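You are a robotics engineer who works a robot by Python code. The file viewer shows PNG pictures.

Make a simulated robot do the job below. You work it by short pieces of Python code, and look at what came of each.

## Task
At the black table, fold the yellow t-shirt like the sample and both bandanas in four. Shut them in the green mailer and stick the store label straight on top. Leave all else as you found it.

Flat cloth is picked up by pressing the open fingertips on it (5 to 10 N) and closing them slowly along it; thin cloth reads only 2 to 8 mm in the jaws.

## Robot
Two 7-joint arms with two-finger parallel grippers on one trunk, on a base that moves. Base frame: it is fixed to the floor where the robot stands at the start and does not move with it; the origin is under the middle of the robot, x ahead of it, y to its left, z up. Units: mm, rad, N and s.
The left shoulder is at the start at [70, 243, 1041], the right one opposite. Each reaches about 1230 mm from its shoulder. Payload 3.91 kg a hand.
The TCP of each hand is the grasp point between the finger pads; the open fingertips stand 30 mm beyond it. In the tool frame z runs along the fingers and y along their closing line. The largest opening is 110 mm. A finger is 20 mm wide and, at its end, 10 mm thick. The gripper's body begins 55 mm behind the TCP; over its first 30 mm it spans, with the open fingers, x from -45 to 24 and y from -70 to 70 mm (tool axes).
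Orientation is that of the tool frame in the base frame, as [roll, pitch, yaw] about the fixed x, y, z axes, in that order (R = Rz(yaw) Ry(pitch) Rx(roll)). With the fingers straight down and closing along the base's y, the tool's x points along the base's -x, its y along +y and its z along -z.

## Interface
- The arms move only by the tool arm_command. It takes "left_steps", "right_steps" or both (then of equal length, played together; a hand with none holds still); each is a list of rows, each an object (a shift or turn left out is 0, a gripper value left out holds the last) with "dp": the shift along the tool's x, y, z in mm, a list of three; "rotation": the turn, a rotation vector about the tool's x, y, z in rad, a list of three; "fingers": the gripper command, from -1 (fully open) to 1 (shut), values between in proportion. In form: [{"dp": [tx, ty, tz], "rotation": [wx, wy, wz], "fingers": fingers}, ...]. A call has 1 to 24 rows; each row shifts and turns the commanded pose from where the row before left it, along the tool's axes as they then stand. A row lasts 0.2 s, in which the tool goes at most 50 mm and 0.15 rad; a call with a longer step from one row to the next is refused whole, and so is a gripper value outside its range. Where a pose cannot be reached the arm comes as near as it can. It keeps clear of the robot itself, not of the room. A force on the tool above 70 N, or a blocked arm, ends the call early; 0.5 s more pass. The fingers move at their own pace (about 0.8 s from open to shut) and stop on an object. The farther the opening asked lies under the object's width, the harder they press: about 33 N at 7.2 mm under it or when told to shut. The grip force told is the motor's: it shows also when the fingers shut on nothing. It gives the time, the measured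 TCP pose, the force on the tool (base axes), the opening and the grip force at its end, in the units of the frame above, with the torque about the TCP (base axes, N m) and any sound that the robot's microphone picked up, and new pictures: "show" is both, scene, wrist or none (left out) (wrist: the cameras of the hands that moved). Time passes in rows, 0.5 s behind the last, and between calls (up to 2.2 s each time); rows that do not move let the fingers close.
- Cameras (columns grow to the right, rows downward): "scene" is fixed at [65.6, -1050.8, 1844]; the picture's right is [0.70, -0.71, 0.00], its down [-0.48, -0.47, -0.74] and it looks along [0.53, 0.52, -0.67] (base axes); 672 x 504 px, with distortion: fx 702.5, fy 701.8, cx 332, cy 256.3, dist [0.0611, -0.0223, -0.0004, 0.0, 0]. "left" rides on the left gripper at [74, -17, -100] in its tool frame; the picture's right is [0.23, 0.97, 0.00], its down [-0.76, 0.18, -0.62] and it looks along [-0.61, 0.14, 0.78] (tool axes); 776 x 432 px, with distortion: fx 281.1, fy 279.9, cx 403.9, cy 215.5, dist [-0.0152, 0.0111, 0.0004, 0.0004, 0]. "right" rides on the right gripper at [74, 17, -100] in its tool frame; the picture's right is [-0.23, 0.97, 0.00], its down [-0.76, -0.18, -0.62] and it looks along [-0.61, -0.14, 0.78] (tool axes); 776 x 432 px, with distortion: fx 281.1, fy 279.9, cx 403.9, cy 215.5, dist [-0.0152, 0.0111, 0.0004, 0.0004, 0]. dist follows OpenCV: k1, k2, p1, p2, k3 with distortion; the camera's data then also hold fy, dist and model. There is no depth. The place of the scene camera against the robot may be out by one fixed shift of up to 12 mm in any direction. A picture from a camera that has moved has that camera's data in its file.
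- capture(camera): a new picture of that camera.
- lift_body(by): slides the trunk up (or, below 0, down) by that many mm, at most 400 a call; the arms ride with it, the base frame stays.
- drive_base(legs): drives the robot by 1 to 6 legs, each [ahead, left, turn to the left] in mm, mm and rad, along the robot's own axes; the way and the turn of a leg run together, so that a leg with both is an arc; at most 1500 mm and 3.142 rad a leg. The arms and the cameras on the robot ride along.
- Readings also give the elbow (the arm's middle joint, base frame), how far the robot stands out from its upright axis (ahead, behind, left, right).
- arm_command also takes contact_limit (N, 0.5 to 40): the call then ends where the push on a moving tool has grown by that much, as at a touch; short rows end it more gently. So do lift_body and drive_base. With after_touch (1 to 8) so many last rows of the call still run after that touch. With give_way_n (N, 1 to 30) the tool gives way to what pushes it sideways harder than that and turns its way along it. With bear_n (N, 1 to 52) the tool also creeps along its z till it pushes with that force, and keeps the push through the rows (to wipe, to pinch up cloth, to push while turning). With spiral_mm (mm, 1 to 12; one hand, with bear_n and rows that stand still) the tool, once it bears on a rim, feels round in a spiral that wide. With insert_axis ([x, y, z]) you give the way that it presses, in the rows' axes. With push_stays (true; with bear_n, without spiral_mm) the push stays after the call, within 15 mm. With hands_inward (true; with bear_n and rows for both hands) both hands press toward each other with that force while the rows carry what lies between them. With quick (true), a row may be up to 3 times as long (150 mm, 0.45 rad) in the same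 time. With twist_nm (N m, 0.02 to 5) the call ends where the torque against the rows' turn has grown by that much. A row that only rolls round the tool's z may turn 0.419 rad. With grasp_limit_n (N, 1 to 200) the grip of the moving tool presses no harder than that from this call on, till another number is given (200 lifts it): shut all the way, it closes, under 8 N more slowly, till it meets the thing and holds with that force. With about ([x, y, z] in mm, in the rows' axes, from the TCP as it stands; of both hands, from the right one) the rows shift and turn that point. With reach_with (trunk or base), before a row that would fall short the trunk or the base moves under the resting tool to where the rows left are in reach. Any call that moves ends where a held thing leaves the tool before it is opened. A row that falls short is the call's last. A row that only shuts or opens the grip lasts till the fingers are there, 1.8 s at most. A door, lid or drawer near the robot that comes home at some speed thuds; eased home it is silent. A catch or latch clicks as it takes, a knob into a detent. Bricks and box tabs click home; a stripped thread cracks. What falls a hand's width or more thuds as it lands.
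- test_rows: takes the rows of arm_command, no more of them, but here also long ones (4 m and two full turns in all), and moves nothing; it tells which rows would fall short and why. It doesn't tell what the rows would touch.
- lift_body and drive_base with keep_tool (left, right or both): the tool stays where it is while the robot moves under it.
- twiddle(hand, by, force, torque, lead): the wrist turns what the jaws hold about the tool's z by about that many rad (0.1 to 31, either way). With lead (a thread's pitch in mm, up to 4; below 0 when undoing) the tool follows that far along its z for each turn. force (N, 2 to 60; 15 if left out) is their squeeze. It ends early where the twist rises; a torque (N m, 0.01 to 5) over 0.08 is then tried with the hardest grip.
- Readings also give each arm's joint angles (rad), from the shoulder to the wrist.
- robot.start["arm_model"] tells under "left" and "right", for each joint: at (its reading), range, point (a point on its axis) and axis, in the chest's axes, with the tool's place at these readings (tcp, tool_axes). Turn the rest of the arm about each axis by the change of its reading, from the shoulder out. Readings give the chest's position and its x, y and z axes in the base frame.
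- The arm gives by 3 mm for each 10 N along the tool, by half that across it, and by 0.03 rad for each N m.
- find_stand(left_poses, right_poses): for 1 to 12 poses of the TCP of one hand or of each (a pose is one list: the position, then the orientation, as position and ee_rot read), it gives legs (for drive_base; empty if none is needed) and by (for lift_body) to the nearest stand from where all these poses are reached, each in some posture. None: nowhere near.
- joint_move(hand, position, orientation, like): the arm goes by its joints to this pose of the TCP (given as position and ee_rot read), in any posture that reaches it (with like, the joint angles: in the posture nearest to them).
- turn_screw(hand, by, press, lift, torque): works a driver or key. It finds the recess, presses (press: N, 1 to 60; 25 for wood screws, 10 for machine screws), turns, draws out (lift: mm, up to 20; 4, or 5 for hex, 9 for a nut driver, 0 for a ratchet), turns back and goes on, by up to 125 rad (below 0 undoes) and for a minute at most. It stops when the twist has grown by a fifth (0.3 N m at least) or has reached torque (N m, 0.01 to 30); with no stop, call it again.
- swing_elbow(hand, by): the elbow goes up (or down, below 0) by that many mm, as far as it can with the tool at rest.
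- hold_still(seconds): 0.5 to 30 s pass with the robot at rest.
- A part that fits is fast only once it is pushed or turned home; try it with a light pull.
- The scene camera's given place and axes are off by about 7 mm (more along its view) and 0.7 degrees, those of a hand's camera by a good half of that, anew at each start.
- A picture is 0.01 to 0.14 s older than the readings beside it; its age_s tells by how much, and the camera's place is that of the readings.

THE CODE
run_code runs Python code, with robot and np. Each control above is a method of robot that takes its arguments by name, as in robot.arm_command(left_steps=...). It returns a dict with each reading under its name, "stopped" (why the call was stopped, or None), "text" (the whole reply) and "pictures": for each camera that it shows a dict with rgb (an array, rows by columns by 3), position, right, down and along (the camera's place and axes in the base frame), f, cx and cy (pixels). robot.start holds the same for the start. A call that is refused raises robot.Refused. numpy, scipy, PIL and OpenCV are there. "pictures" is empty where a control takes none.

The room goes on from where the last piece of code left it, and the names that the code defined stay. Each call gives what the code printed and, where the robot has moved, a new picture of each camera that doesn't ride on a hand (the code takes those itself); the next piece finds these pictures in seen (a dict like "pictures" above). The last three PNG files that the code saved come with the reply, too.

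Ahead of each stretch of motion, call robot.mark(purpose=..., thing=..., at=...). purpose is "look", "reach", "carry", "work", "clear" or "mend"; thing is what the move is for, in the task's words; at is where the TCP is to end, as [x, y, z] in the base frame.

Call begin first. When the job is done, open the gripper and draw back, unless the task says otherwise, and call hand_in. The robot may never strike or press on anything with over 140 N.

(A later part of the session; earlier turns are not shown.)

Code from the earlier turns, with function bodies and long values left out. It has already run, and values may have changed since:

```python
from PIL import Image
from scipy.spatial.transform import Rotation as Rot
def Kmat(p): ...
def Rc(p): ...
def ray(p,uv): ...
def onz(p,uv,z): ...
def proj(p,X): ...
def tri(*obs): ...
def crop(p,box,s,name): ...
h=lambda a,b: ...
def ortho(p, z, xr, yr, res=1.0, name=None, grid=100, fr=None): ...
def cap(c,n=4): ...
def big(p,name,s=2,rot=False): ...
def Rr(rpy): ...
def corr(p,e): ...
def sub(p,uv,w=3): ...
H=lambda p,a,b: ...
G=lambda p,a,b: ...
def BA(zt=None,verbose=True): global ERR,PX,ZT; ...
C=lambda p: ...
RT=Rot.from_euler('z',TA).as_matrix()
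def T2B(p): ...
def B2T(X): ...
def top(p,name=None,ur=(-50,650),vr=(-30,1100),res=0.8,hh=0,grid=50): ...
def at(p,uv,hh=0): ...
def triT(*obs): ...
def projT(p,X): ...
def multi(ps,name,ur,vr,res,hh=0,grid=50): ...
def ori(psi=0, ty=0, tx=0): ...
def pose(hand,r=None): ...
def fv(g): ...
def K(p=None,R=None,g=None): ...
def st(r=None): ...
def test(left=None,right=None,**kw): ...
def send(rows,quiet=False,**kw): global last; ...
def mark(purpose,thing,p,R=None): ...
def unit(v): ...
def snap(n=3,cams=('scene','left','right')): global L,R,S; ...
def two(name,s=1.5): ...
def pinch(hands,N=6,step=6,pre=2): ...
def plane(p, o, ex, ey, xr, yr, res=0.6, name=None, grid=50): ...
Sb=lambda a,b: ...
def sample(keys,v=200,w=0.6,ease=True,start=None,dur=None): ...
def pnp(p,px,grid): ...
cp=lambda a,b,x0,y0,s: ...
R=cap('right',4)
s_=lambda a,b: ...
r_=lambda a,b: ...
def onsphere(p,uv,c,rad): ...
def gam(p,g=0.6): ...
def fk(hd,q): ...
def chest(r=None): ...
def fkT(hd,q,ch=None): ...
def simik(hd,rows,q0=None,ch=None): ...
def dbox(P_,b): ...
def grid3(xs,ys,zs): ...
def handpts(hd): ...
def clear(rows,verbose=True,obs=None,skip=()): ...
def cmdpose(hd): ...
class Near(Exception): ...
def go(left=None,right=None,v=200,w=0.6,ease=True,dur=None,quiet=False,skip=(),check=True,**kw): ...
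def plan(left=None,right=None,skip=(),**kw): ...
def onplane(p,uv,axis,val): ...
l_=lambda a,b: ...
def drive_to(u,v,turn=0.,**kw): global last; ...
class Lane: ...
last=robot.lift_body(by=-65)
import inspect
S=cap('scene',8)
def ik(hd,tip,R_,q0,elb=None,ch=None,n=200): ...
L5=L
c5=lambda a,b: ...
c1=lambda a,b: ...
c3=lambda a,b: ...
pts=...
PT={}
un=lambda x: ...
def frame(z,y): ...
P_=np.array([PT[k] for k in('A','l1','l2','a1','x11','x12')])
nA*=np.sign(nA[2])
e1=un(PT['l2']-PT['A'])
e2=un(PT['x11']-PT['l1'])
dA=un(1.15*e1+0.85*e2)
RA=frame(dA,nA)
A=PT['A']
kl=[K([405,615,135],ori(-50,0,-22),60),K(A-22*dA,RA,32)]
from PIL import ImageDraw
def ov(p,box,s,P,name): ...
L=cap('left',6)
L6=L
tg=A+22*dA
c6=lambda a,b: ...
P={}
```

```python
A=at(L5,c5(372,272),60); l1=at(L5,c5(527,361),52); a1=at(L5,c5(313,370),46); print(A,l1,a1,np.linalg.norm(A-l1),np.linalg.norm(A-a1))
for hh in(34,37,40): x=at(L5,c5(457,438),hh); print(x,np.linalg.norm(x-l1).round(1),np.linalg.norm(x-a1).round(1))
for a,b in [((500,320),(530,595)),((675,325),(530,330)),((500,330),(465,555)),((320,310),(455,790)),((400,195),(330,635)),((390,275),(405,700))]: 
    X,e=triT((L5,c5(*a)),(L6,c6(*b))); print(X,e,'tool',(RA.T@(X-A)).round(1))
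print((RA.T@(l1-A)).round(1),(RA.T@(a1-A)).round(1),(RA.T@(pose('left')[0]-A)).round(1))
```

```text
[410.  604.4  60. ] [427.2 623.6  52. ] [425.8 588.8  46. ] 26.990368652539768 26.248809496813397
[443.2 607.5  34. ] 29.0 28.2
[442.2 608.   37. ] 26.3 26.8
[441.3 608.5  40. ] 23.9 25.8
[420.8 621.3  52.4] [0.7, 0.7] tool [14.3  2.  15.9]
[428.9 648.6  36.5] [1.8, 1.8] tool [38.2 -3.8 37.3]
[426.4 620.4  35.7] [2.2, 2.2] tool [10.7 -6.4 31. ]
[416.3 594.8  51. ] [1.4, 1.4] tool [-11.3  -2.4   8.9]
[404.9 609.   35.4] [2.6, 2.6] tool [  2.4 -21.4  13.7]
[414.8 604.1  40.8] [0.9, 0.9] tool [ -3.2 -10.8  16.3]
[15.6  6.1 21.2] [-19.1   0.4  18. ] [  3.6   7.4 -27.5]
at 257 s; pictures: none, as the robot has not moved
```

```python
for a,b in [((268,405),(455,790)),((112,318),(455,790)),((320,310),(270,700)),((430,105),(195,568)),((190,175),(120,735)),((345,600),(470,940)),((190,450),(380,930)),((257,487),(490,875))]: 
    X,e=triT((L5,c5(*a)),(L6,c6(*b))); print(a,b,X,e,'tool',(RA.T@(X-A)).round(1))
ov(L6,(300,60,480,220),6,{f'{n}{hh}':at(L5,c5(*uv),hh) for n,uv in(('p',(320,310)),('q',(268,405))) for hh in(15,22,29,36,43,50)},'a.png')
```

```text
(268, 405) (455, 790) [433.3 583.6  37.3] [6.0, 6.0] tool [-26.3  -0.9  28.3]
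(112, 318) (455, 790) [411.4 582.3  59.6] [16.5, 16.5] tool [-22.    0.4  -2.7]
(320, 310) (270, 700) [427.4 586.6   1.6] [4.9, 4.9] tool [-26.6 -31.   48.6]
(430, 105) (195, 568) [395.1 613.4  20.1] [1.9, 1.9] tool [  6.3 -39.2  17.8]
(190, 175) (120, 735) [403.3 574.9  -1.2] [10.7, 10.7] tool [-35.1 -49.6  31.1]
(345, 600) (470, 940) [471.1 564.6  19.7] [13.1, 13.1] tool [-52.2  11.9  63.9]
(190, 450) (380, 930) [444.1 556.1  18.2] [0.9, 0.9] tool [-57.   -7.7  44. ]
(257, 487) (490, 875) [446.6 572.9  36.5] [1.5, 1.5] tool [-38.7   7.5  36.5]
at 257 s; pictures: a.png
```

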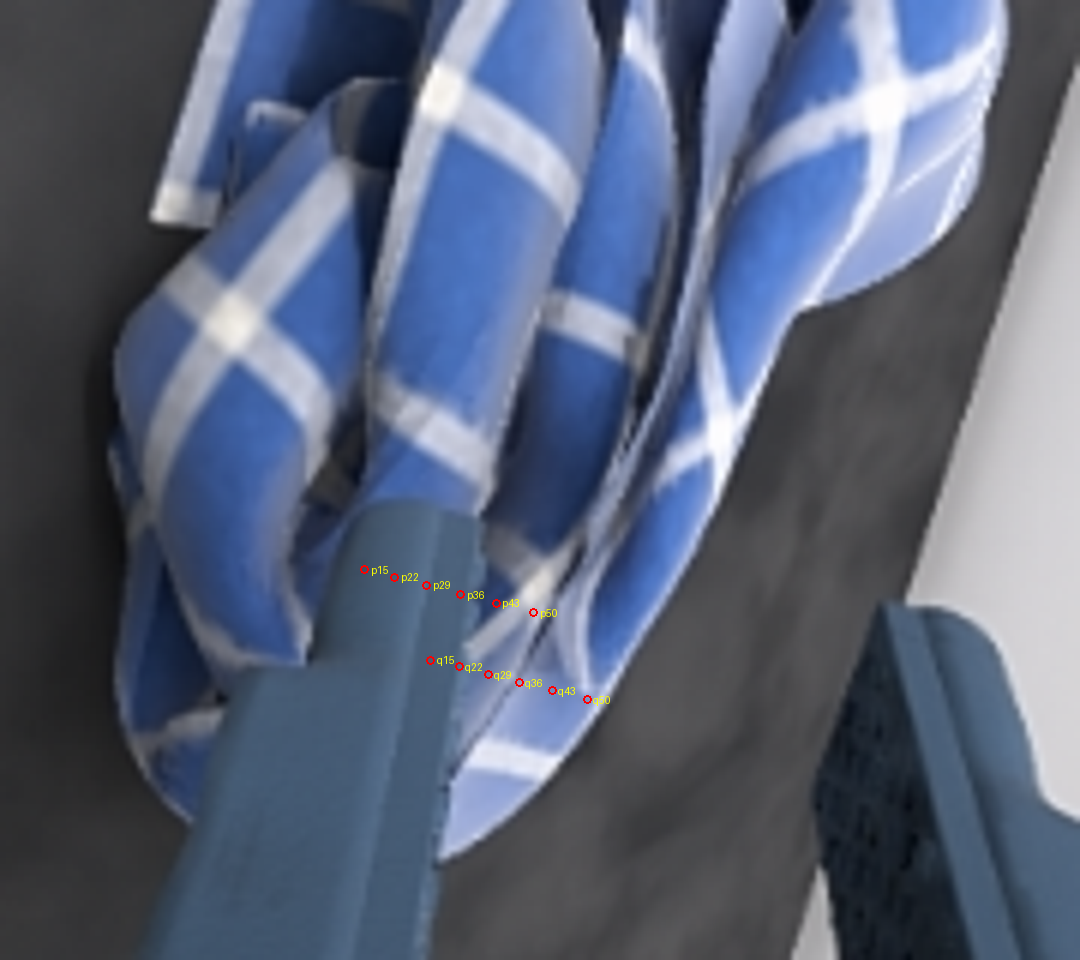

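```python
go(left=[K(A+RA@np.array([1,8,-8]),RA,26),K(A+RA@np.array([1,9,21]),RA,26)],v=60)
L=cap('left',4); crop(L,(300,40,520,260),5,'a.png')
```

```text
l tip [431.6 609.4  52.5] z [ 0.72  0.18 -0.67] x [-0.14  0.98  0.12] gap 26.4 gf 0.0 F [ 0.1  0.7 -0.1] elb [ 45. 979. 403.] j [2.06, 0.26, -2.15, 1.64, 1.13, -1.16, 0.07]
r tip [299.9 401.4 229.9] z [ 0.24  0.24 -0.94] x [-0.66 -0.67 -0.34] gap 54.3 gf 0.0 F [-0.1 -0.5 -0.3] elb [-160.   44.  481.] j [-0.69, 2.4, 0.86, 1.74, 2.19, -1.1, -0.07]
clock: 258.9 | left joints allow a turn about the tool's z of: [3.142, -4.189] | stops so far: 1 | stopped: None | chest z 976.0
at 259 s; pictures: scene, a.png
```

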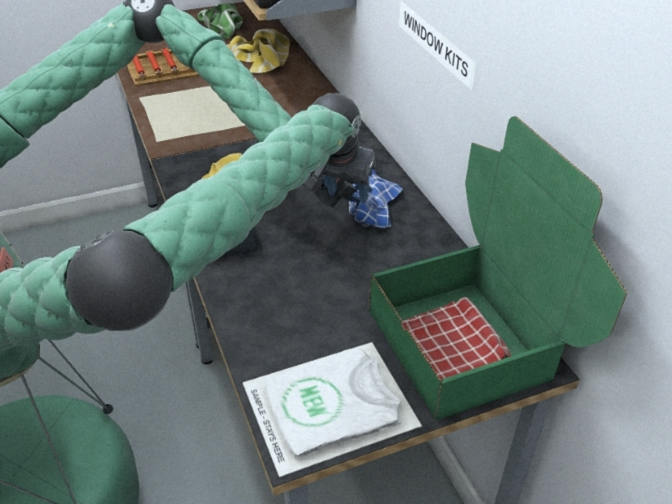

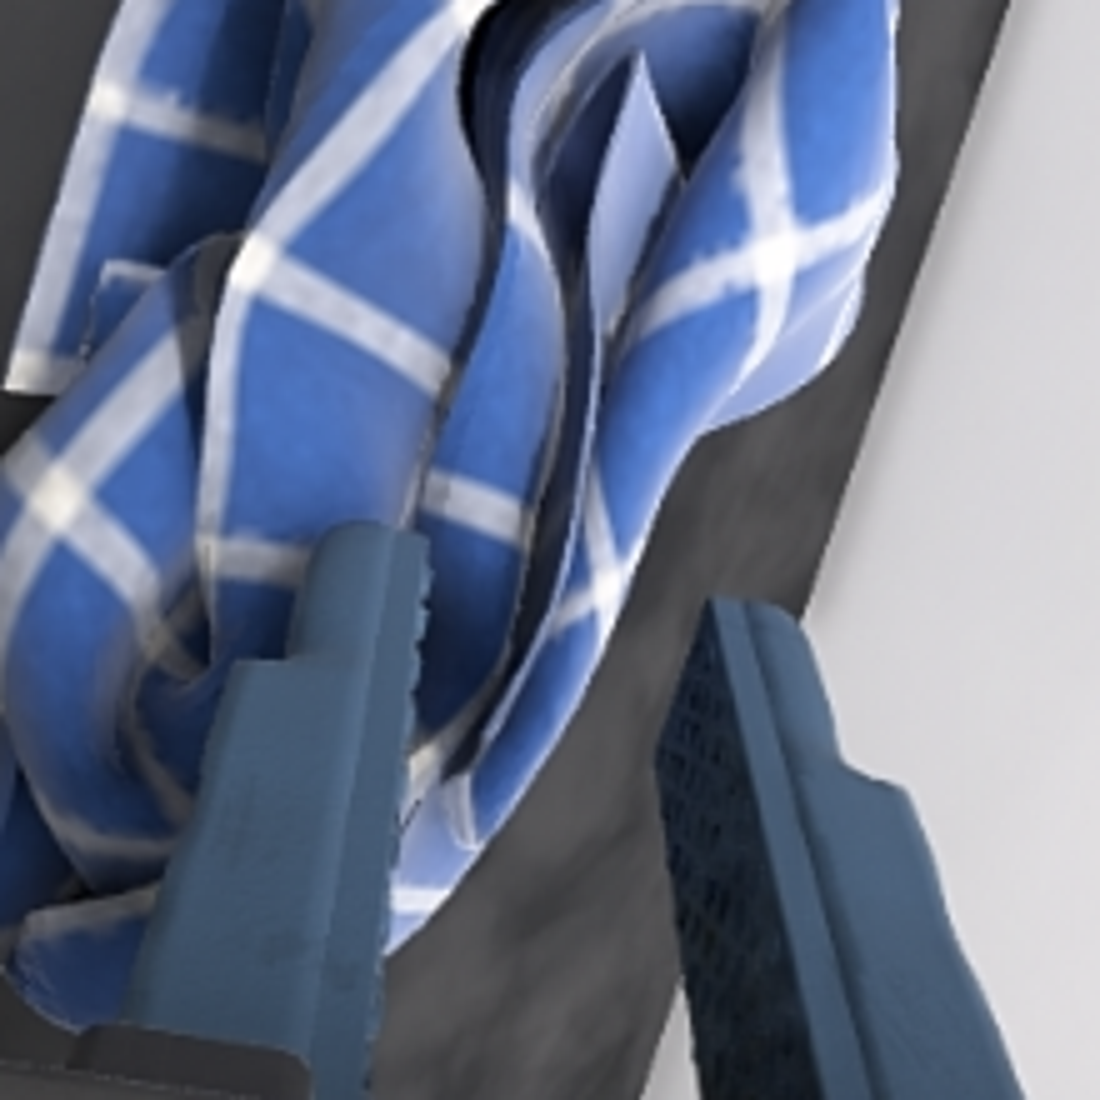

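```python
L7=cap('left',6); c7=lambda a,b:cp(a,b,300,40,5)
tp=pose('left')[0]
for k,uv,uv6 in [('B',(640,52),(630,222)),('rid',(250,268),(370,378)),('X',(607,597),(600,662)),('X2',(773,260),(737,385))]:
    print(k,triT((L5,c5(*pts[k][0])),(L7,c7(*uv))),triT((L6,c6(*uv6)),(L7,c7(*uv))))
P={f'{n}{hh}':at(L5,c5(*uv),hh) for n,uv in(('A',(372,272)),('l',(527,361))) for hh in(32,39,46,53,60)}
ov(L7,(360,110,450,240),9,P,'a.png'); crop(L7,(360,110,450,240),9,'b.png')
```

```text
B (array([457.9, 665.2,  24.7]), [1.6, 1.6]) (array([476.5, 668.3,  10.4]), [0.1, 0.1])
rid (array([406.9, 638.4,  25.7]), [1.3, 1.3]) (array([378.6, 643.8,  61. ]), [1.2, 1.2])
X (array([462.4, 606.3,  36.2]), [1.1, 1.1]) (array([453.4, 610.3,  42.2]), [0.1, 0.1])
X2 (array([472. , 648.6,  40. ]), [1.4, 1.4]) (array([466.3, 650.3,  43.7]), [0.2, 0.2])
at 259 s; pictures: a.png, b.png
```

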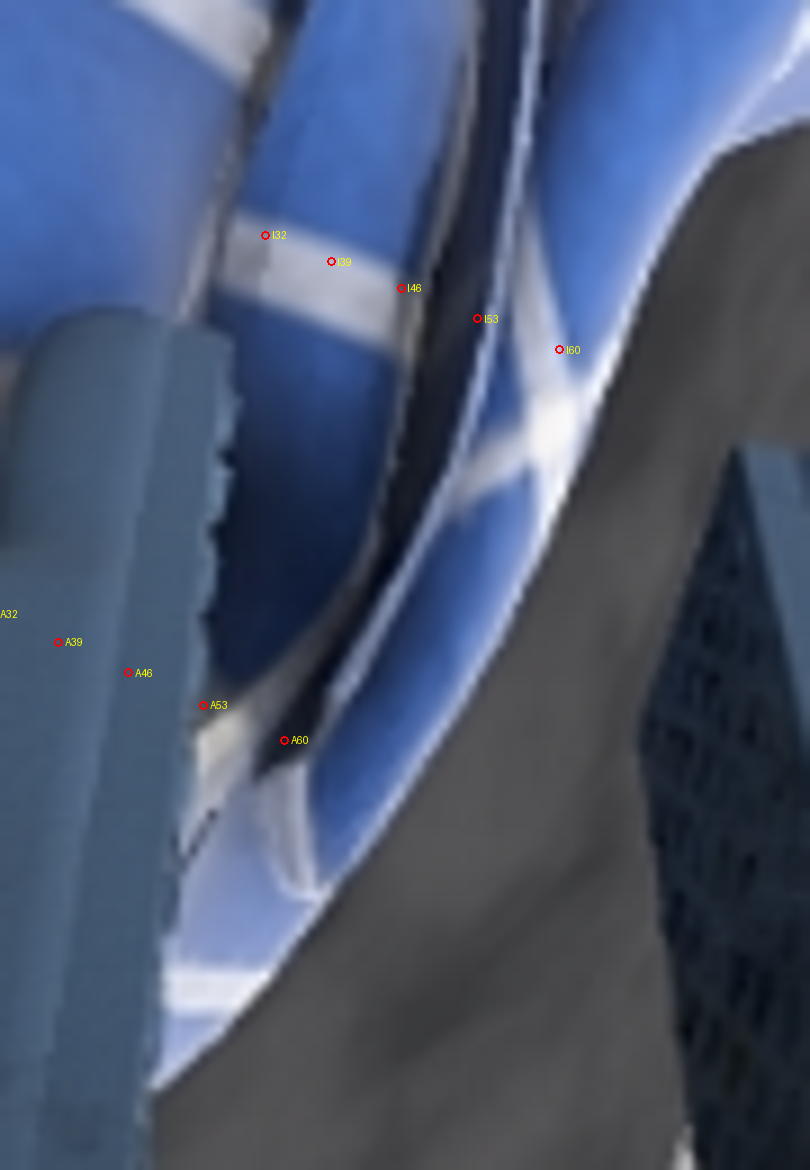

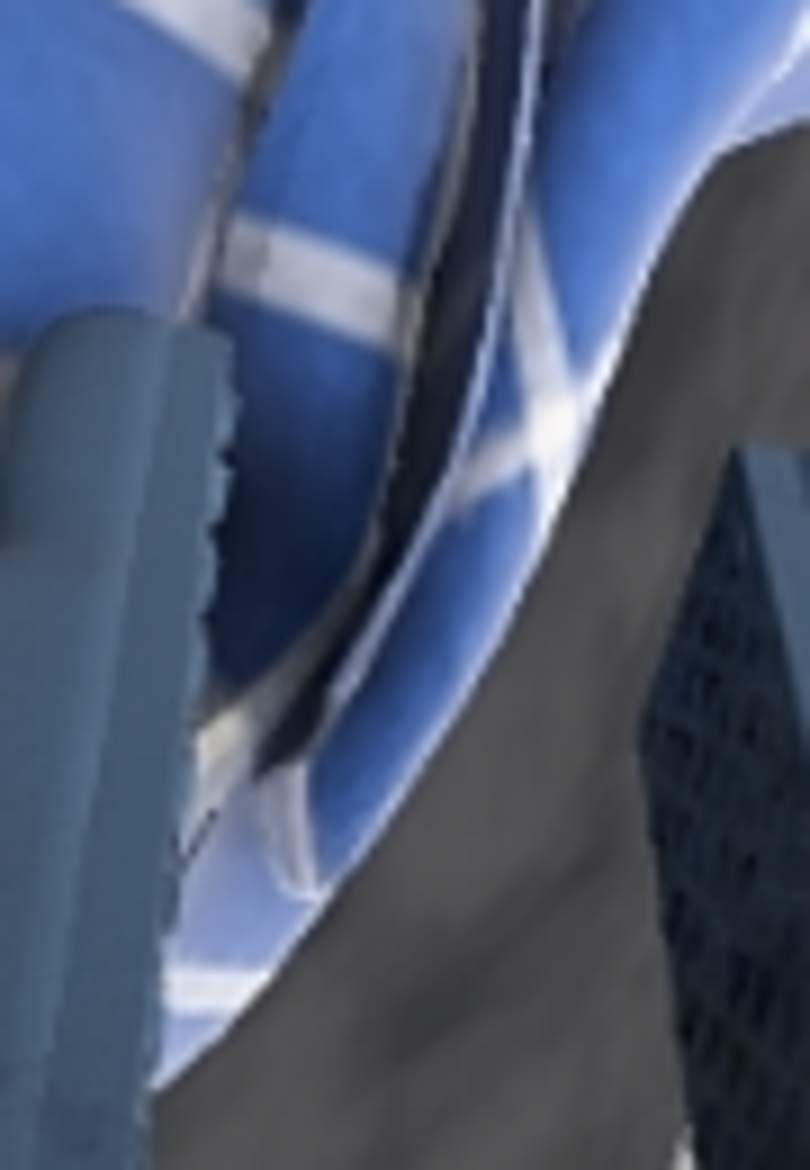

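```python
go(left=[K(None,None,14),K(None,None,0)],dur=[0.3,0.7],ease=False)
L=cap('left',2); crop(L,(300,40,520,260),4,'a.png')
for ps,tyy in((90,-74),(70,-74),(50,-74),(70,-60)):
    print('==',ps,tyy)
    plan(right=[K([350,440,220],ori(ps,tyy)),K([400,600,200]),K([370,500,330],ori((ps+90)/2,tyy/2)),K([340,485,380],ori(90,0)),K([523,485,165],ori(90,0,12)),K([345,485,15],ori(90,0,0))],v=240,w=0.7)
```

```text
l tip [430.7 609.   53. ] z [ 0.72  0.18 -0.67] x [-0.14  0.98  0.12] gap 1.9 gf 32.9 F [0.2 0.6 0.1] elb [ 45. 979. 403.] j [2.06, 0.26, -2.15, 1.65, 1.13, -1.16, 0.08]
r tip [299.9 401.3 229.9] z [ 0.24  0.24 -0.94] x [-0.66 -0.67 -0.34] gap 54.3 gf 0.1 F [-0.2 -0.3 -0.3] elb [-160.   44.  481.] j [-0.69, 2.4, 0.86, 1.74, 2.19, -1.1, -0.08]
clock: 261.1 | left joints allow a turn about the tool's z of: [3.142, -4.189] | stops so far: 1 | stopped: None | chest z 976.0
== 90 -74
near: {} end q/elbow/min elbow h: {'right': ([1.93, 0.57, -1.94, 1.58, 1.86, -1.39, -0.65], [9.0, 125.0, 323.0], 267)}
45 rows: right hand would fall short: row 6, 7, 8, 9, 10, 14, 15, 16, 17, 18, 19, 20, 21, 22, 23 (row 6: joint 1, 5 at its end (1 is at the shoulder); short by 14.0 mm and 0.14 rad; another posture of the arm reaches the last pose; with reach_with the robot looks for a place from which the rows are in reach)
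== 70 -74
near: {} end q/elbow/min elbow h: {'right': ([2.4, -0.4, 2.57, 1.96, -1.56, -0.69, 3.0], [-69.0, 581.0, 522.0], -150)}
44 rows: right hand would fall short: row 6, 7, 8, 13, 14, 15, 16, 17, 18, 19, 20, 21, 22 (row 6: joint 1, 5 at its end (1 is at the shoulder); short by 11.0 mm and 0.035 rad; another posture of the arm reaches the last pose; with reach_with the robot looks for a place from which the rows are in reach)
== 50 -74
near: {} end q/elbow/min elbow h: {'right': ([-1.15, 2.57, 1.11, 1.58, -1.23, 1.34, 2.47], [-2.0, 121.0, 348.0], 302)}
44 rows: right hand would fall short: row 7, 8, 13, 14, 15, 16, 17, 18, 19, 20, 21, 22 (row 7: the arm would meet the other arm; short by 31.0 mm and 0.0 rad; another posture of the arm reaches the last pose; with reach_with the robot looks for a place from which the rows are in reach)
== 70 -60
near: {} end q/elbow/min elbow h: {'right': ([-0.71, 2.57, 0.21, 1.77, -2.86, -0.55, -1.67], [-113.0, 100.0, 495.0], 314)}
39 rows: right hand would fall short: row 11, 12, 13, 14, 15, 16, 17, 18, 19, 20 (row 11: joint 1, 2 at its end (1 is at the shoulder); short by 23.0 mm and 0.175 rad; another posture of the arm reaches the last pose; with reach_with the robot looks for a place from which the rows are in reach)
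at 261 s; pictures: scene, a.png
```

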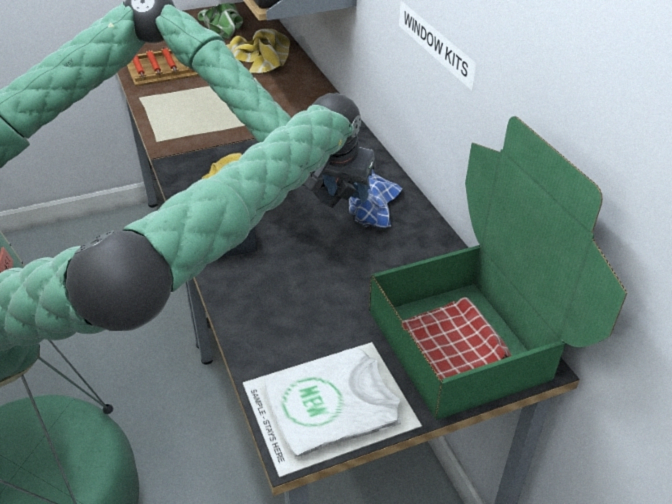

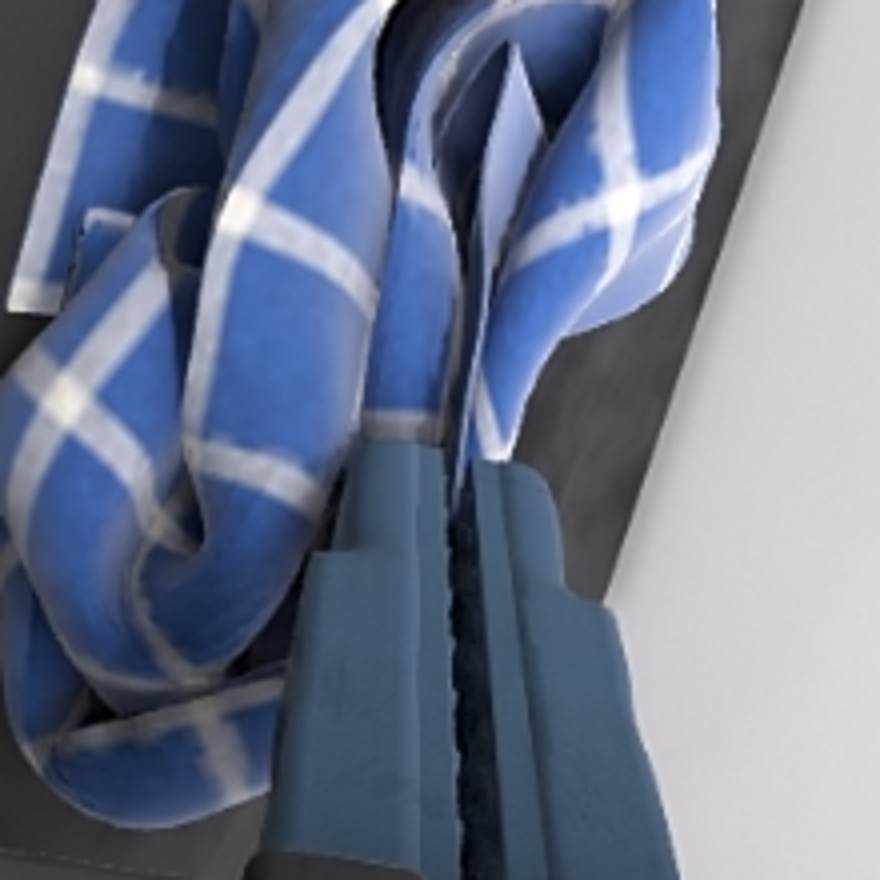

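```python
import itertools,time
t0=time.time(); res=[]
def dev(q0,q1):
    Pp=[];E=[]
    for t in np.linspace(0,1,11):
        pc,Rc_,pts,_=fkT('right',q0+t*(q1-q0)); Pp.append(pc); E.append(pts[3])
    Pp=np.array(Pp); a,b=Pp[0],Pp[-1]; d=b-a; s=np.clip((Pp-a)@d/max(d@d,1),0,1)
    return np.linalg.norm(Pp-a-s[:,None]*d,axis=1).max(),min(a[2],b[2])-Pp[:,2].min(),np.array(E),Pp
starts=[]
for u_,v_,hh,R_ in [(200,250,300,ori(45,-20)),(100,200,300,ori(45,-20)),(50,100,300,ori(45,-20)),(100,200,300,ori(45,-45)),(0,250,300,ori(45,-30)),(150,100,350,ori(45,-45))]:
    rows,_=sample({'right':[K([u_,v_,hh],R_)]}); q=simik('right',rows['right'])[-1][0]; starts.append(((u_,v_,hh),q)); print((u_,v_,hh),q.round(2))
ends=[]
for tip,R_ in [([350,440,230],ori(70,-60)),([250,350,300],ori(50,-40)),([150,300,300],ori(45,-30)),([100,200,300],ori(45,-30))]:
    for eh in (50,150,250,350,450):
        q1,e,el=ik('right',tip,R_,[1.8,0.7,-1.6,1.7,2.1,-1.3,0],eh)
        if e<1: ends.append((tip,eh,q1))
for (s,q0),(tip,eh,q1) in itertools.product(starts,ends):
    d,sk,E,Pp=dev(q0,q1); res.append((round(d),round(sk),s,tip,eh,q1.round(2).tolist()))
res.sort(key=lambda r:r[0]+max(0,r[1]-40)*3)
for r in res[:14]: print(r)
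print(time.time()-t0, [l for l in last['text'].split('\n') if l.startswith('stands')])
```

```text
(200, 250, 300) [-0.46  2.12  0.81  1.83  2.17 -1.34 -0.17]
(100, 200, 300) [-0.28  1.9   0.77  1.99  2.12 -1.49 -0.13]
(50, 100, 300) [-0.16  1.7   0.77  1.96  2.04 -1.72 -0.22]
(100, 200, 300) [-0.3   1.65  0.86  2.09  2.05 -1.22 -0.15]
(0, 250, 300) [-0.14  1.71  0.83  2.24  2.11 -1.47  0.06]
(150, 100, 350) [-0.34  1.71  0.9   1.81  2.14 -1.32 -0.36]
(42, 33, (50, 100, 300), [100, 200, 300], 250, [2.19, 1.39, -1.59, 2.01, 1.99, -1.52, -0.07])
(44, 31, (50, 100, 300), [100, 200, 300], 150, [1.29, 1.26, -0.53, 2.01, 1.85, -1.77, 0.02])
(47, 36, (0, 250, 300), [100, 200, 300], 350, [2.97, 1.3, -2.48, 2.01, 2.12, -1.34, -0.17])
(47, 36, (0, 250, 300), [100, 200, 300], 450, [2.97, 1.3, -2.48, 2.01, 2.12, -1.34, -0.17])
(50, 28, (100, 200, 300), [100, 200, 300], 250, [2.19, 1.39, -1.59, 2.01, 1.99, -1.52, -0.07])
(57, 23, (0, 250, 300), [100, 200, 300], 250, [2.19, 1.39, -1.59, 2.01, 1.99, -1.52, -0.07])
(57, 42, (100, 200, 300), [100, 200, 300], 350, [2.97, 1.3, -2.48, 2.01, 2.12, -1.34, -0.17])
(57, 43, (100, 200, 300), [100, 200, 300], 450, [2.97, 1.3, -2.48, 2.01, 2.12, -1.34, -0.17])
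(67, 40, (0, 250, 300), [150, 300, 300], 350, [2.49, 1.18, -2.0, 2.0, 2.04, -1.3, 0.01])
(56, 44, (100, 200, 300), [150, 300, 300], 250, [1.87, 1.2, -1.26, 2.0, 1.89, -1.52, 0.11])
(68, 32, (150, 100, 350), [100, 200, 300], 350, [2.97, 1.3, -2.48, 2.01, 2.12, -1.34, -0.17])
(68, 32, (150, 100, 350), [100, 200, 300], 450, [2.97, 1.3, -2.48, 2.01, 2.12, -1.34, -0.17])
(69, 20, (150, 100, 350), [100, 200, 300], 250, [2.19, 1.39, -1.59, 2.01, 1.99, -1.52, -0.07])
(70, 28, (100, 200, 300), [100, 200, 300], 150, [1.29, 1.26, -0.53, 2.01, 1.85, -1.77, 0.02])
0.927757978439331 ['stands out: [950.0, 270.0, 440.0, 690.0]']
at 261 s; pictures: none, as the robot has not moved
```

```python
kl=[K([420,612,120],ori(-80,0,-35)),K([385,625,270],ori(-85,0,-12)),K([365,640,405],ori(-90,0,0))]
kr=[K([250,350,250],ori(45,-20)),K([170,270,280]),K([100,200,300])]
if plan(left=kl,right=kr,v=140):
    mark('work','blue bandana, lift by a corner',[365,640,535])
    go(left=kl,right=kr,v=[100,150,150],quiet=True)
    last=robot.lift_body(by=130); st()
    snap(1); two('a.png',1.2)
```

```text
near: {} end q/elbow/min elbow h: {'left': ([2.2, 0.24, -1.77, 1.02, 2.11, -1.84, -0.77], [7.0, 966.0, 477.0], 405), 'right': ([-0.28, 1.9, 0.78, 1.99, 2.11, -1.5, -0.13], [-361.0, -111.0, 359.0], 359)}
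15 rows: every row is in reach
l tip [365.8 640.8 534. ] z [-0.   -0.01 -1.  ] x [ 0.    1.   -0.01] gap 1.9 gf 33.1 F [ 0.   0.  -0.1] elb [  3. 971. 608.] j [2.2, 0.25, -1.77, 1.04, 2.12, -1.83, -0.76]
r tip [100.6 199.5 428.3] z [ 0.24  0.24 -0.94] x [-0.66 -0.67 -0.34] gap 54.3 gf 0.0 F [-0.1 -0.6  0. ] elb [-363. -111.  490.] j [-0.29, 1.91, 0.78, 1.98, 2.12, -1.5, -0.14]
clock: 267.6 | stops so far: 1 | stopped: None | chest z 1106.1
at 269 s; pictures: scene, a.png
```

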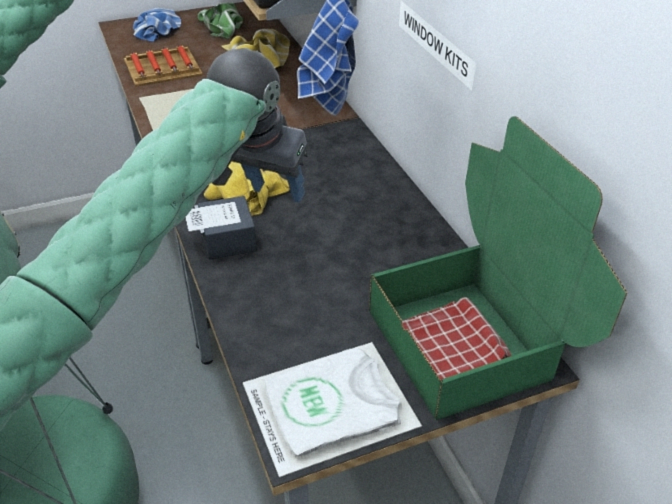

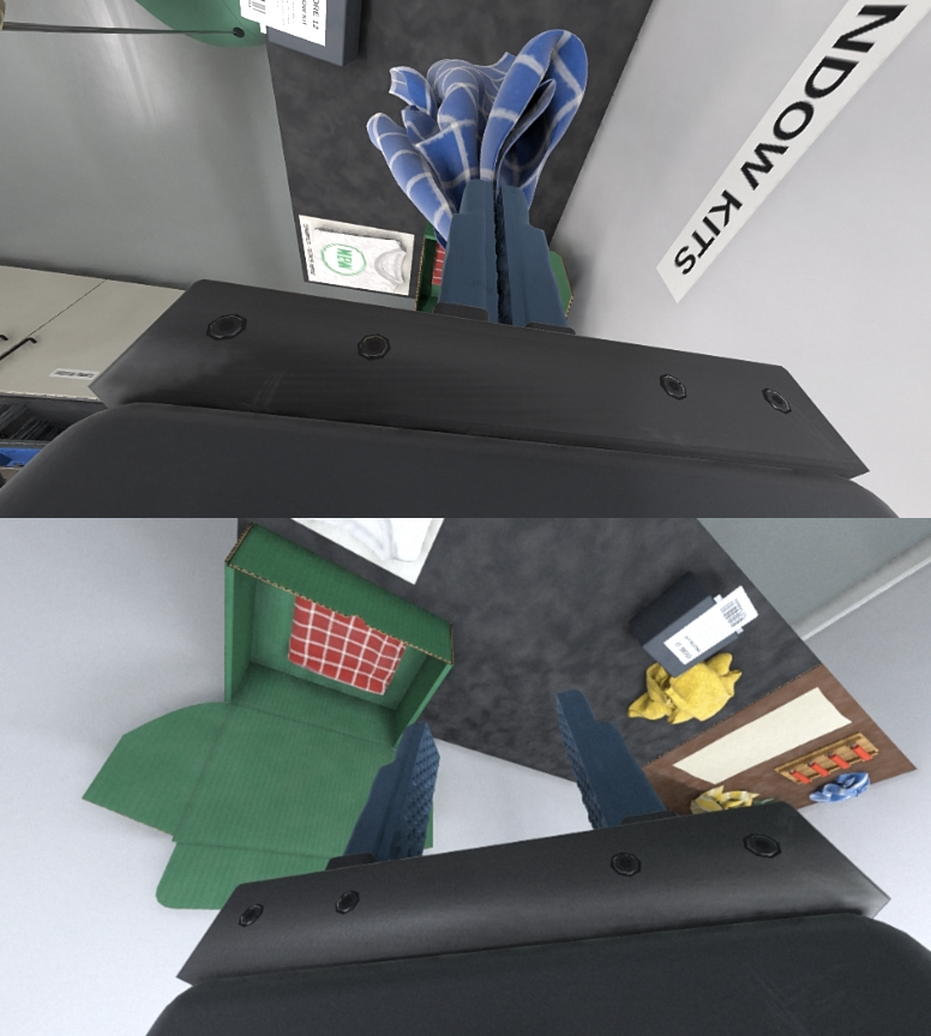

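```python
R8=R; S8=S
q0=np.array(last['right_joint angles']); best=None
for tip,R_ in [([190,360,380],ori(50,-50)),([170,330,400],ori(50,-50)),([150,300,420],ori(45,-45))]:
    for eh in (330,400,470):
        q1,e,el=ik('right',tip,R_,[1.8,1.1,-1.3,1.9,2.1,-1.3,0],eh); d,sk,E,Pp=dev(q0,q1)
        print(tip,eh,q1.round(2),round(e,1),'dev',round(d),'sink',round(sk),'elb min',E.min(0).round())
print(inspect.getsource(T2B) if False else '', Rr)
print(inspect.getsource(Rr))
```

```text
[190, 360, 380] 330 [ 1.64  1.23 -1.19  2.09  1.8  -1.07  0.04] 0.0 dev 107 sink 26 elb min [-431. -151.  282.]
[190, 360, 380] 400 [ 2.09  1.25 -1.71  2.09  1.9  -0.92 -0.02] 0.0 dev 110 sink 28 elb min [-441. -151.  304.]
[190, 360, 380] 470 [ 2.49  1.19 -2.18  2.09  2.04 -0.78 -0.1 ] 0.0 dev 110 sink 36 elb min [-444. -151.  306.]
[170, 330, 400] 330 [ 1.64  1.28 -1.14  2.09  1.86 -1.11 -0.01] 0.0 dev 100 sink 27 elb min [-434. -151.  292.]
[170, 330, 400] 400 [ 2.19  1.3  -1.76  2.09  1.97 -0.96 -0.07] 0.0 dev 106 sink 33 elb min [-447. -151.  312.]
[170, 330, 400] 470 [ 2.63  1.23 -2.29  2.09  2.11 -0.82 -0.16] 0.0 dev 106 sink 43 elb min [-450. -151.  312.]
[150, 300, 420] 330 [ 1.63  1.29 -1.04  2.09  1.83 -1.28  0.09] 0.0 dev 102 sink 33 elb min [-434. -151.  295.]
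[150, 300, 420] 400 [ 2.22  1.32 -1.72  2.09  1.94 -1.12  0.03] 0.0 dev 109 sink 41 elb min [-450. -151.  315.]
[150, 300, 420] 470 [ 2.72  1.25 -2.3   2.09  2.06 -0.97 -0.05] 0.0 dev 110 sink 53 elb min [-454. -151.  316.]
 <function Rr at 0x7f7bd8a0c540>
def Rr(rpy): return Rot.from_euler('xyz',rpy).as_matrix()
at 269 s; pictures: none, as the robot has not moved
```

```python
def jm(hd,tip,R_,like):
    global last
    last=robot.joint_move(hand=hd,position=[float(x) for x in T2B(np.array(tip,float)-30*R_[:,2])],orientation=[float(x) for x in Rot.from_matrix(RT@R_).as_euler('xyz')],like=[float(x) for x in like]); st()
tip,R_=[190,360,380],ori(50,-50); q1,e,el=ik('right',tip,R_,[1.8,1.1,-1.3,1.9,2.1,-1.3,0],390)
mark('reach','blue bandana, second corner',tip,R_)
jm('right',tip,R_,q1)
snap(2); two('a.png',1.4)
```

```text
Traceback (most recent call last):
  File "code100", line 6, in <module>
    jm('right',tip,R_,q1)
    ~~^^^^^^^^^^^^^^^^^^^
  File "code100", line 3, in jm
    last=robot.joint_move(hand=hd,position=[float(x) for x in T2B(np.array(tip,float)-30*R_[:,2])],orientation=[float(x) for x in Rot.from_matrix(RT@R_).as_euler('xyz')],like=[float(x) for x in like]); st()
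Refused: it found no way there; nothing moved
at 269 s; pictures: scene
```

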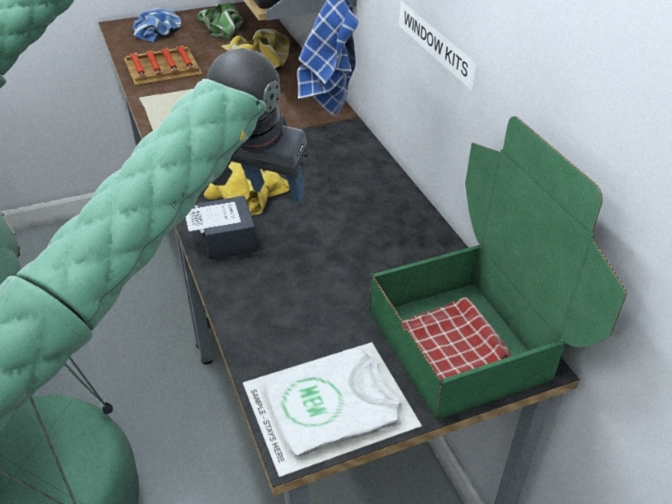

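```python
print(at(L,(2,265/1.2),-804),at(L,(180/1.2,292/1.2),-804))
for tip,R_,eh in [([150,290,420],ori(45,-35),360),([130,250,425],ori(45,-28),360),([110,215,428],ori(45,-22),360),([110,215,428],ori(45,-22),290)]:
    q1,e,el=ik('right',tip,R_,[1.8,1.1,-1.3,1.9,2.1,-1.3,0],eh); d,sk,E,Pp=dev(q0,q1)
    print(tip,eh,q1.round(2),round(e,1),'dev',round(d),'sink',round(sk))
    try:
        jm('right',tip,R_,q1); break
    except robot.Refused as ex: print('refused',ex)
snap(2); two('a.png',1.4)
```

```text
[-2087.2 -1109.1  -804. ] [-1195.6 -1132.8  -804. ]
[150, 290, 420] 360 [ 1.8   1.25 -1.2   2.03  1.87 -1.44  0.08] 0.0 dev 118 sink 43
refused it found no way there; nothing moved
[130, 250, 425] 360 [ 1.8   1.26 -1.17  2.    1.9  -1.6   0.04] 0.0 dev 127 sink 45
refused it found no way there; nothing moved
[110, 215, 428] 360 [ 1.81  1.28 -1.16  1.98  1.92 -1.74  0.01] 0.0 dev 136 sink 46
l tip [365.1 641.  535.2] z [-0.   -0.01 -1.  ] x [ 0.    1.   -0.01] gap 1.9 gf 32.3 F [ 0.4  0.2 -0.4] elb [  3. 971. 609.] j [2.2, 0.25, -1.77, 1.04, 2.12, -1.83, -0.76]
r tip [109.3 215.5 427.8] z [ 0.26  0.27 -0.93] x [-0.65 -0.66 -0.37] gap 54.3 gf 0.1 F [ 0.1 -0.4  0. ] elb [-411.  -53.  612.] j [0.01, 2.16, 0.3, 1.99, 2.34, -1.21, -0.31]
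clock: 271.4 | stops so far: 1 | stopped: None | chest z 1106.0
at 272 s; pictures: scene, a.png
```

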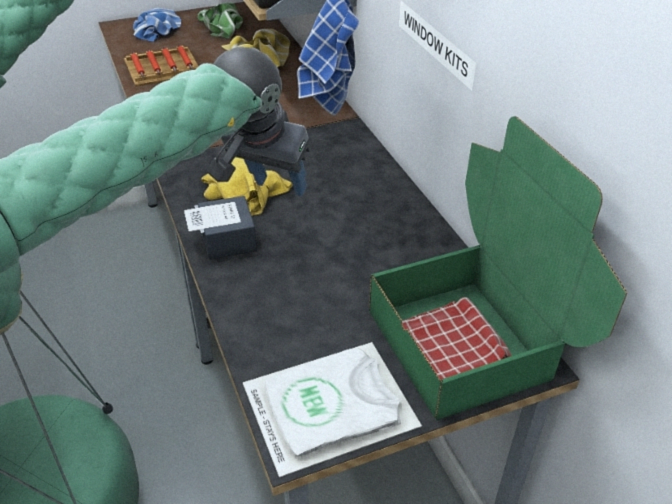

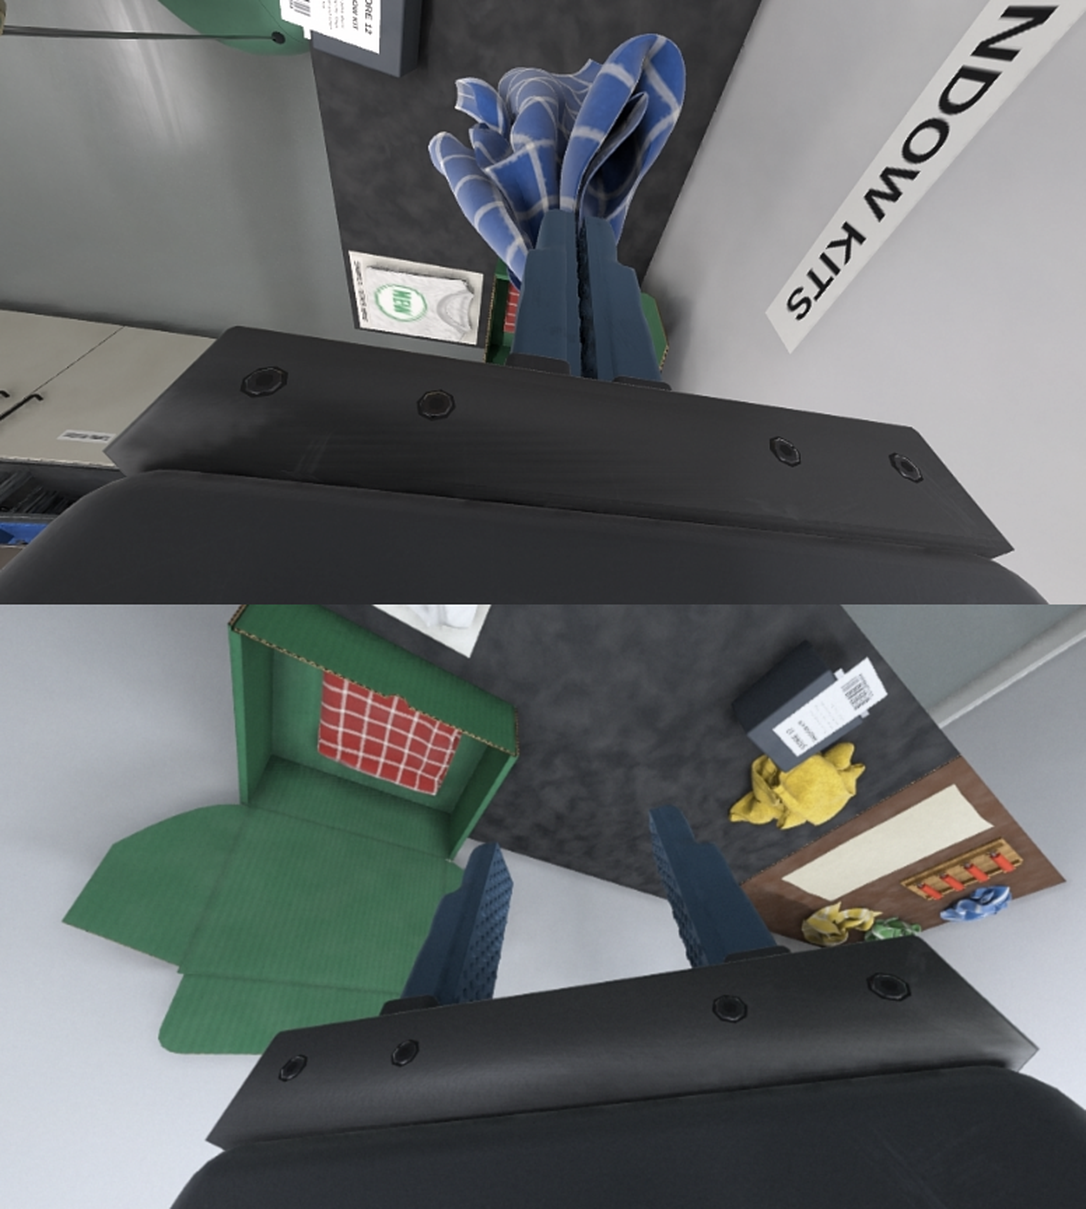

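```python
q0=np.array(last['right_joint angles']); res=[]
ends=[]
for tip,R_ in [([190,360,380],ori(50,-50)),([200,340,330],ori(50,-50)),([170,300,330],ori(50,-45))]:
    for eh in (300,360):
        q2,e,el=ik('right',tip,R_,[1.8,1.1,-1.3,1.9,2.1,-1.3,0],eh); ends.append((tip,R_,eh,q2))
for u_,v_,hh,ty_ in itertools.product((30,80,130),(130,180,230),(300,360),(-30,-45)):
    for eh in (230,290):
        R_=ori(47,ty_); q1,e,el=ik('right',[u_,v_,hh],R_,[0.1,1.5,0.5,2.1,2.0,-1.4,0],eh)
        if e>1: continue
        d1,s1,E,_=dev(q0,q1)
        for tip,R2,eh2,q2 in ends[::2]:
            d2,s2,E2,_=dev(q1,q2); res.append((max(d1,d2)+2*max(s1,s2),round(d1),round(s1),round(d2),round(s2),(u_,v_,hh,ty_,eh),q1.round(2).tolist(),tip,q2.round(2).tolist()))
res.sort(key=lambda r:r[0])
for r in res[:10]: print(r[1:])
```

```text
(10, 0, 10, 0, (80, 130, 360, -45, 230), [0.09, 1.4, 0.5, 2.07, 1.94, -1.42, -0.27], [170, 300, 330], [1.45, 1.32, -1.04, 2.11, 1.82, -1.15, -0.07])
(4, 0, 12, 1, (80, 180, 300, -45, 230), [-0.1, 1.41, 0.55, 2.18, 1.88, -1.26, -0.23], [170, 300, 330], [1.45, 1.32, -1.04, 2.11, 1.82, -1.15, -0.07])
(15, 0, 7, 0, (30, 230, 360, -45, 230), [0.21, 1.39, 0.42, 2.28, 1.91, -1.37, -0.04], [200, 340, 330], [1.48, 1.26, -1.11, 2.1, 1.76, -1.04, -0.03])
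(15, 0, 4, 0, (30, 230, 360, -45, 230), [0.21, 1.39, 0.42, 2.28, 1.91, -1.37, -0.04], [170, 300, 330], [1.45, 1.32, -1.04, 2.11, 1.82, -1.15, -0.07])
(17, 0, 9, 0, (30, 180, 360, -45, 230), [-0.15, 1.39, 0.77, 2.22, 1.95, -1.39, -0.16], [170, 300, 330], [1.45, 1.32, -1.04, 2.11, 1.82, -1.15, -0.07])
(17, 0, 17, 0, (30, 180, 360, -45, 230), [-0.15, 1.39, 0.77, 2.22, 1.95, -1.39, -0.16], [200, 340, 330], [1.48, 1.26, -1.11, 2.1, 1.76, -1.04, -0.03])
(10, 0, 18, 0, (80, 130, 360, -45, 230), [0.09, 1.4, 0.5, 2.07, 1.94, -1.42, -0.27], [200, 340, 330], [1.48, 1.26, -1.11, 2.1, 1.76, -1.04, -0.03])
(18, 0, 8, 0, (30, 180, 300, -30, 230), [0.18, 1.4, 0.37, 2.23, 1.85, -1.58, -0.11], [170, 300, 330], [1.45, 1.32, -1.04, 2.11, 1.82, -1.15, -0.07])
(18, 0, 20, 0, (30, 180, 300, -30, 230), [0.18, 1.4, 0.37, 2.23, 1.85, -1.58, -0.11], [190, 360, 380], [1.47, 1.2, -0.99, 2.09, 1.76, -1.14, 0.05])
(4, 0, 21, 0, (80, 180, 300, -45, 230), [-0.1, 1.41, 0.55, 2.18, 1.88, -1.26, -0.23], [190, 360, 380], [1.47, 1.2, -0.99, 2.09, 1.76, -1.14, 0.05])
at 272 s; pictures: none, as the robot has not moved
```

```python
for tip,R_,eh in [([170,300,330],ori(50,-45),280),([120,240,300],ori(48,-48),230),([100,220,300],ori(48,-48),215),([80,200,300],ori(47,-48),200)]:
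    q1,e,el=ik('right',tip,R_,[0.5,1.3,-0.1,2.1,1.85,-1.3,-0.1],eh); d1,s1,E,_=dev(q0,q1); print(tip,q1.round(2),round(d1),round(s1),el.round())
tip,R_=[100,220,300],ori(48,-48); q1,e,el=ik('right',tip,R_,[0.5,1.3,-0.1,2.1,1.85,-1.3,-0.1],215); d1,s1,E,_=dev(q0,q1)
if d1<80 and s1<20:
    jm('right',tip,R_,q1); snap(2); two('a.png',1.4)
```

```text
[170, 300, 330] [ 1.3   1.3  -0.87  2.11  1.79 -1.2  -0.06] 138 8 [-269. -124.  279.]
[120, 240, 300] [ 0.53  1.38 -0.11  2.19  1.8  -1.18 -0.14] 71 0 [-359. -141.  230.]
[100, 220, 300] [ 0.26  1.37  0.18  2.2   1.83 -1.22 -0.17] 39 0 [-382. -141.  215.]
[80, 200, 300] [ 0.04  1.35  0.44  2.22  1.83 -1.26 -0.19] 12 0 [-406. -141.  200.]
l tip [365.  641.  535.1] z [-0.   -0.01 -1.  ] x [ 0.    1.   -0.01] gap 1.9 gf 33.3 F [ 0.3  0.4 -0.4] elb [  3. 971. 608.] j [2.2, 0.25, -1.77, 1.03, 2.12, -1.83, -0.77]
r tip [100.1 219.3 299.3] z [ 0.5   0.55 -0.67] x [-0.45 -0.49 -0.74] gap 54.3 gf 0.0 F [-0.4 -0.7  0.2] elb [-443. -146.  365.] j [0.57, 1.69, -0.3, 2.22, 2.03, -0.92, -0.29]
clock: 275.0 | stops so far: 1 | stopped: None | chest z 1105.2
at 275 s; pictures: scene, a.png
```

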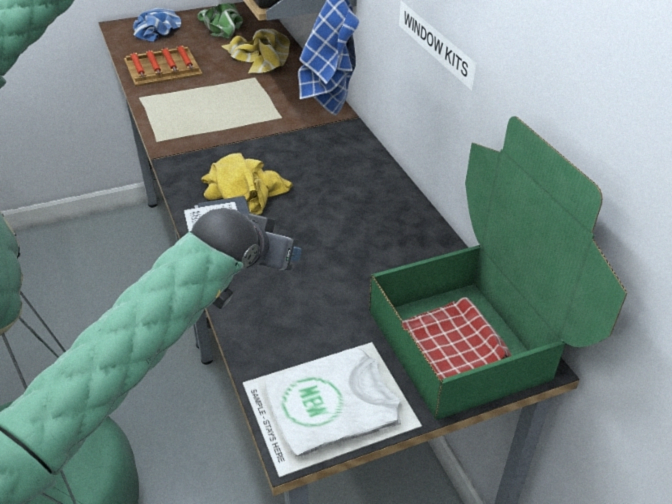

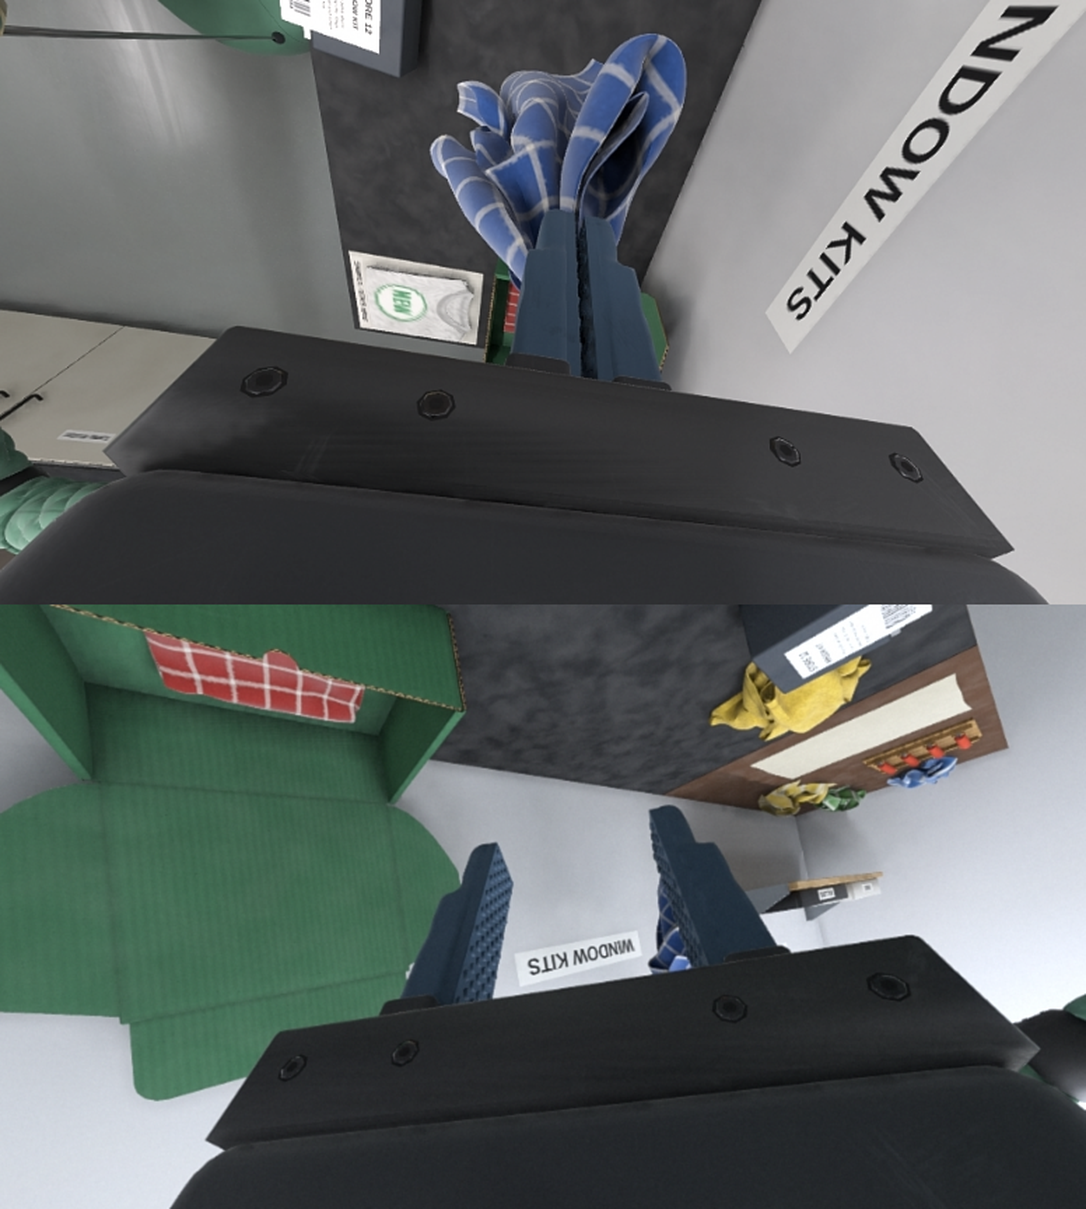

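```python
S=cap('scene',6); L=cap('left',5)
crop(L,(290,10,510,230),5,'a.png')
_=plane(S,[365,640,0],[0.7,-0.7,0],[0,0,1],(-130,130),(100,560),0.5,'b.png')
```

```text
at 275 s; pictures: a.png, b.png
```

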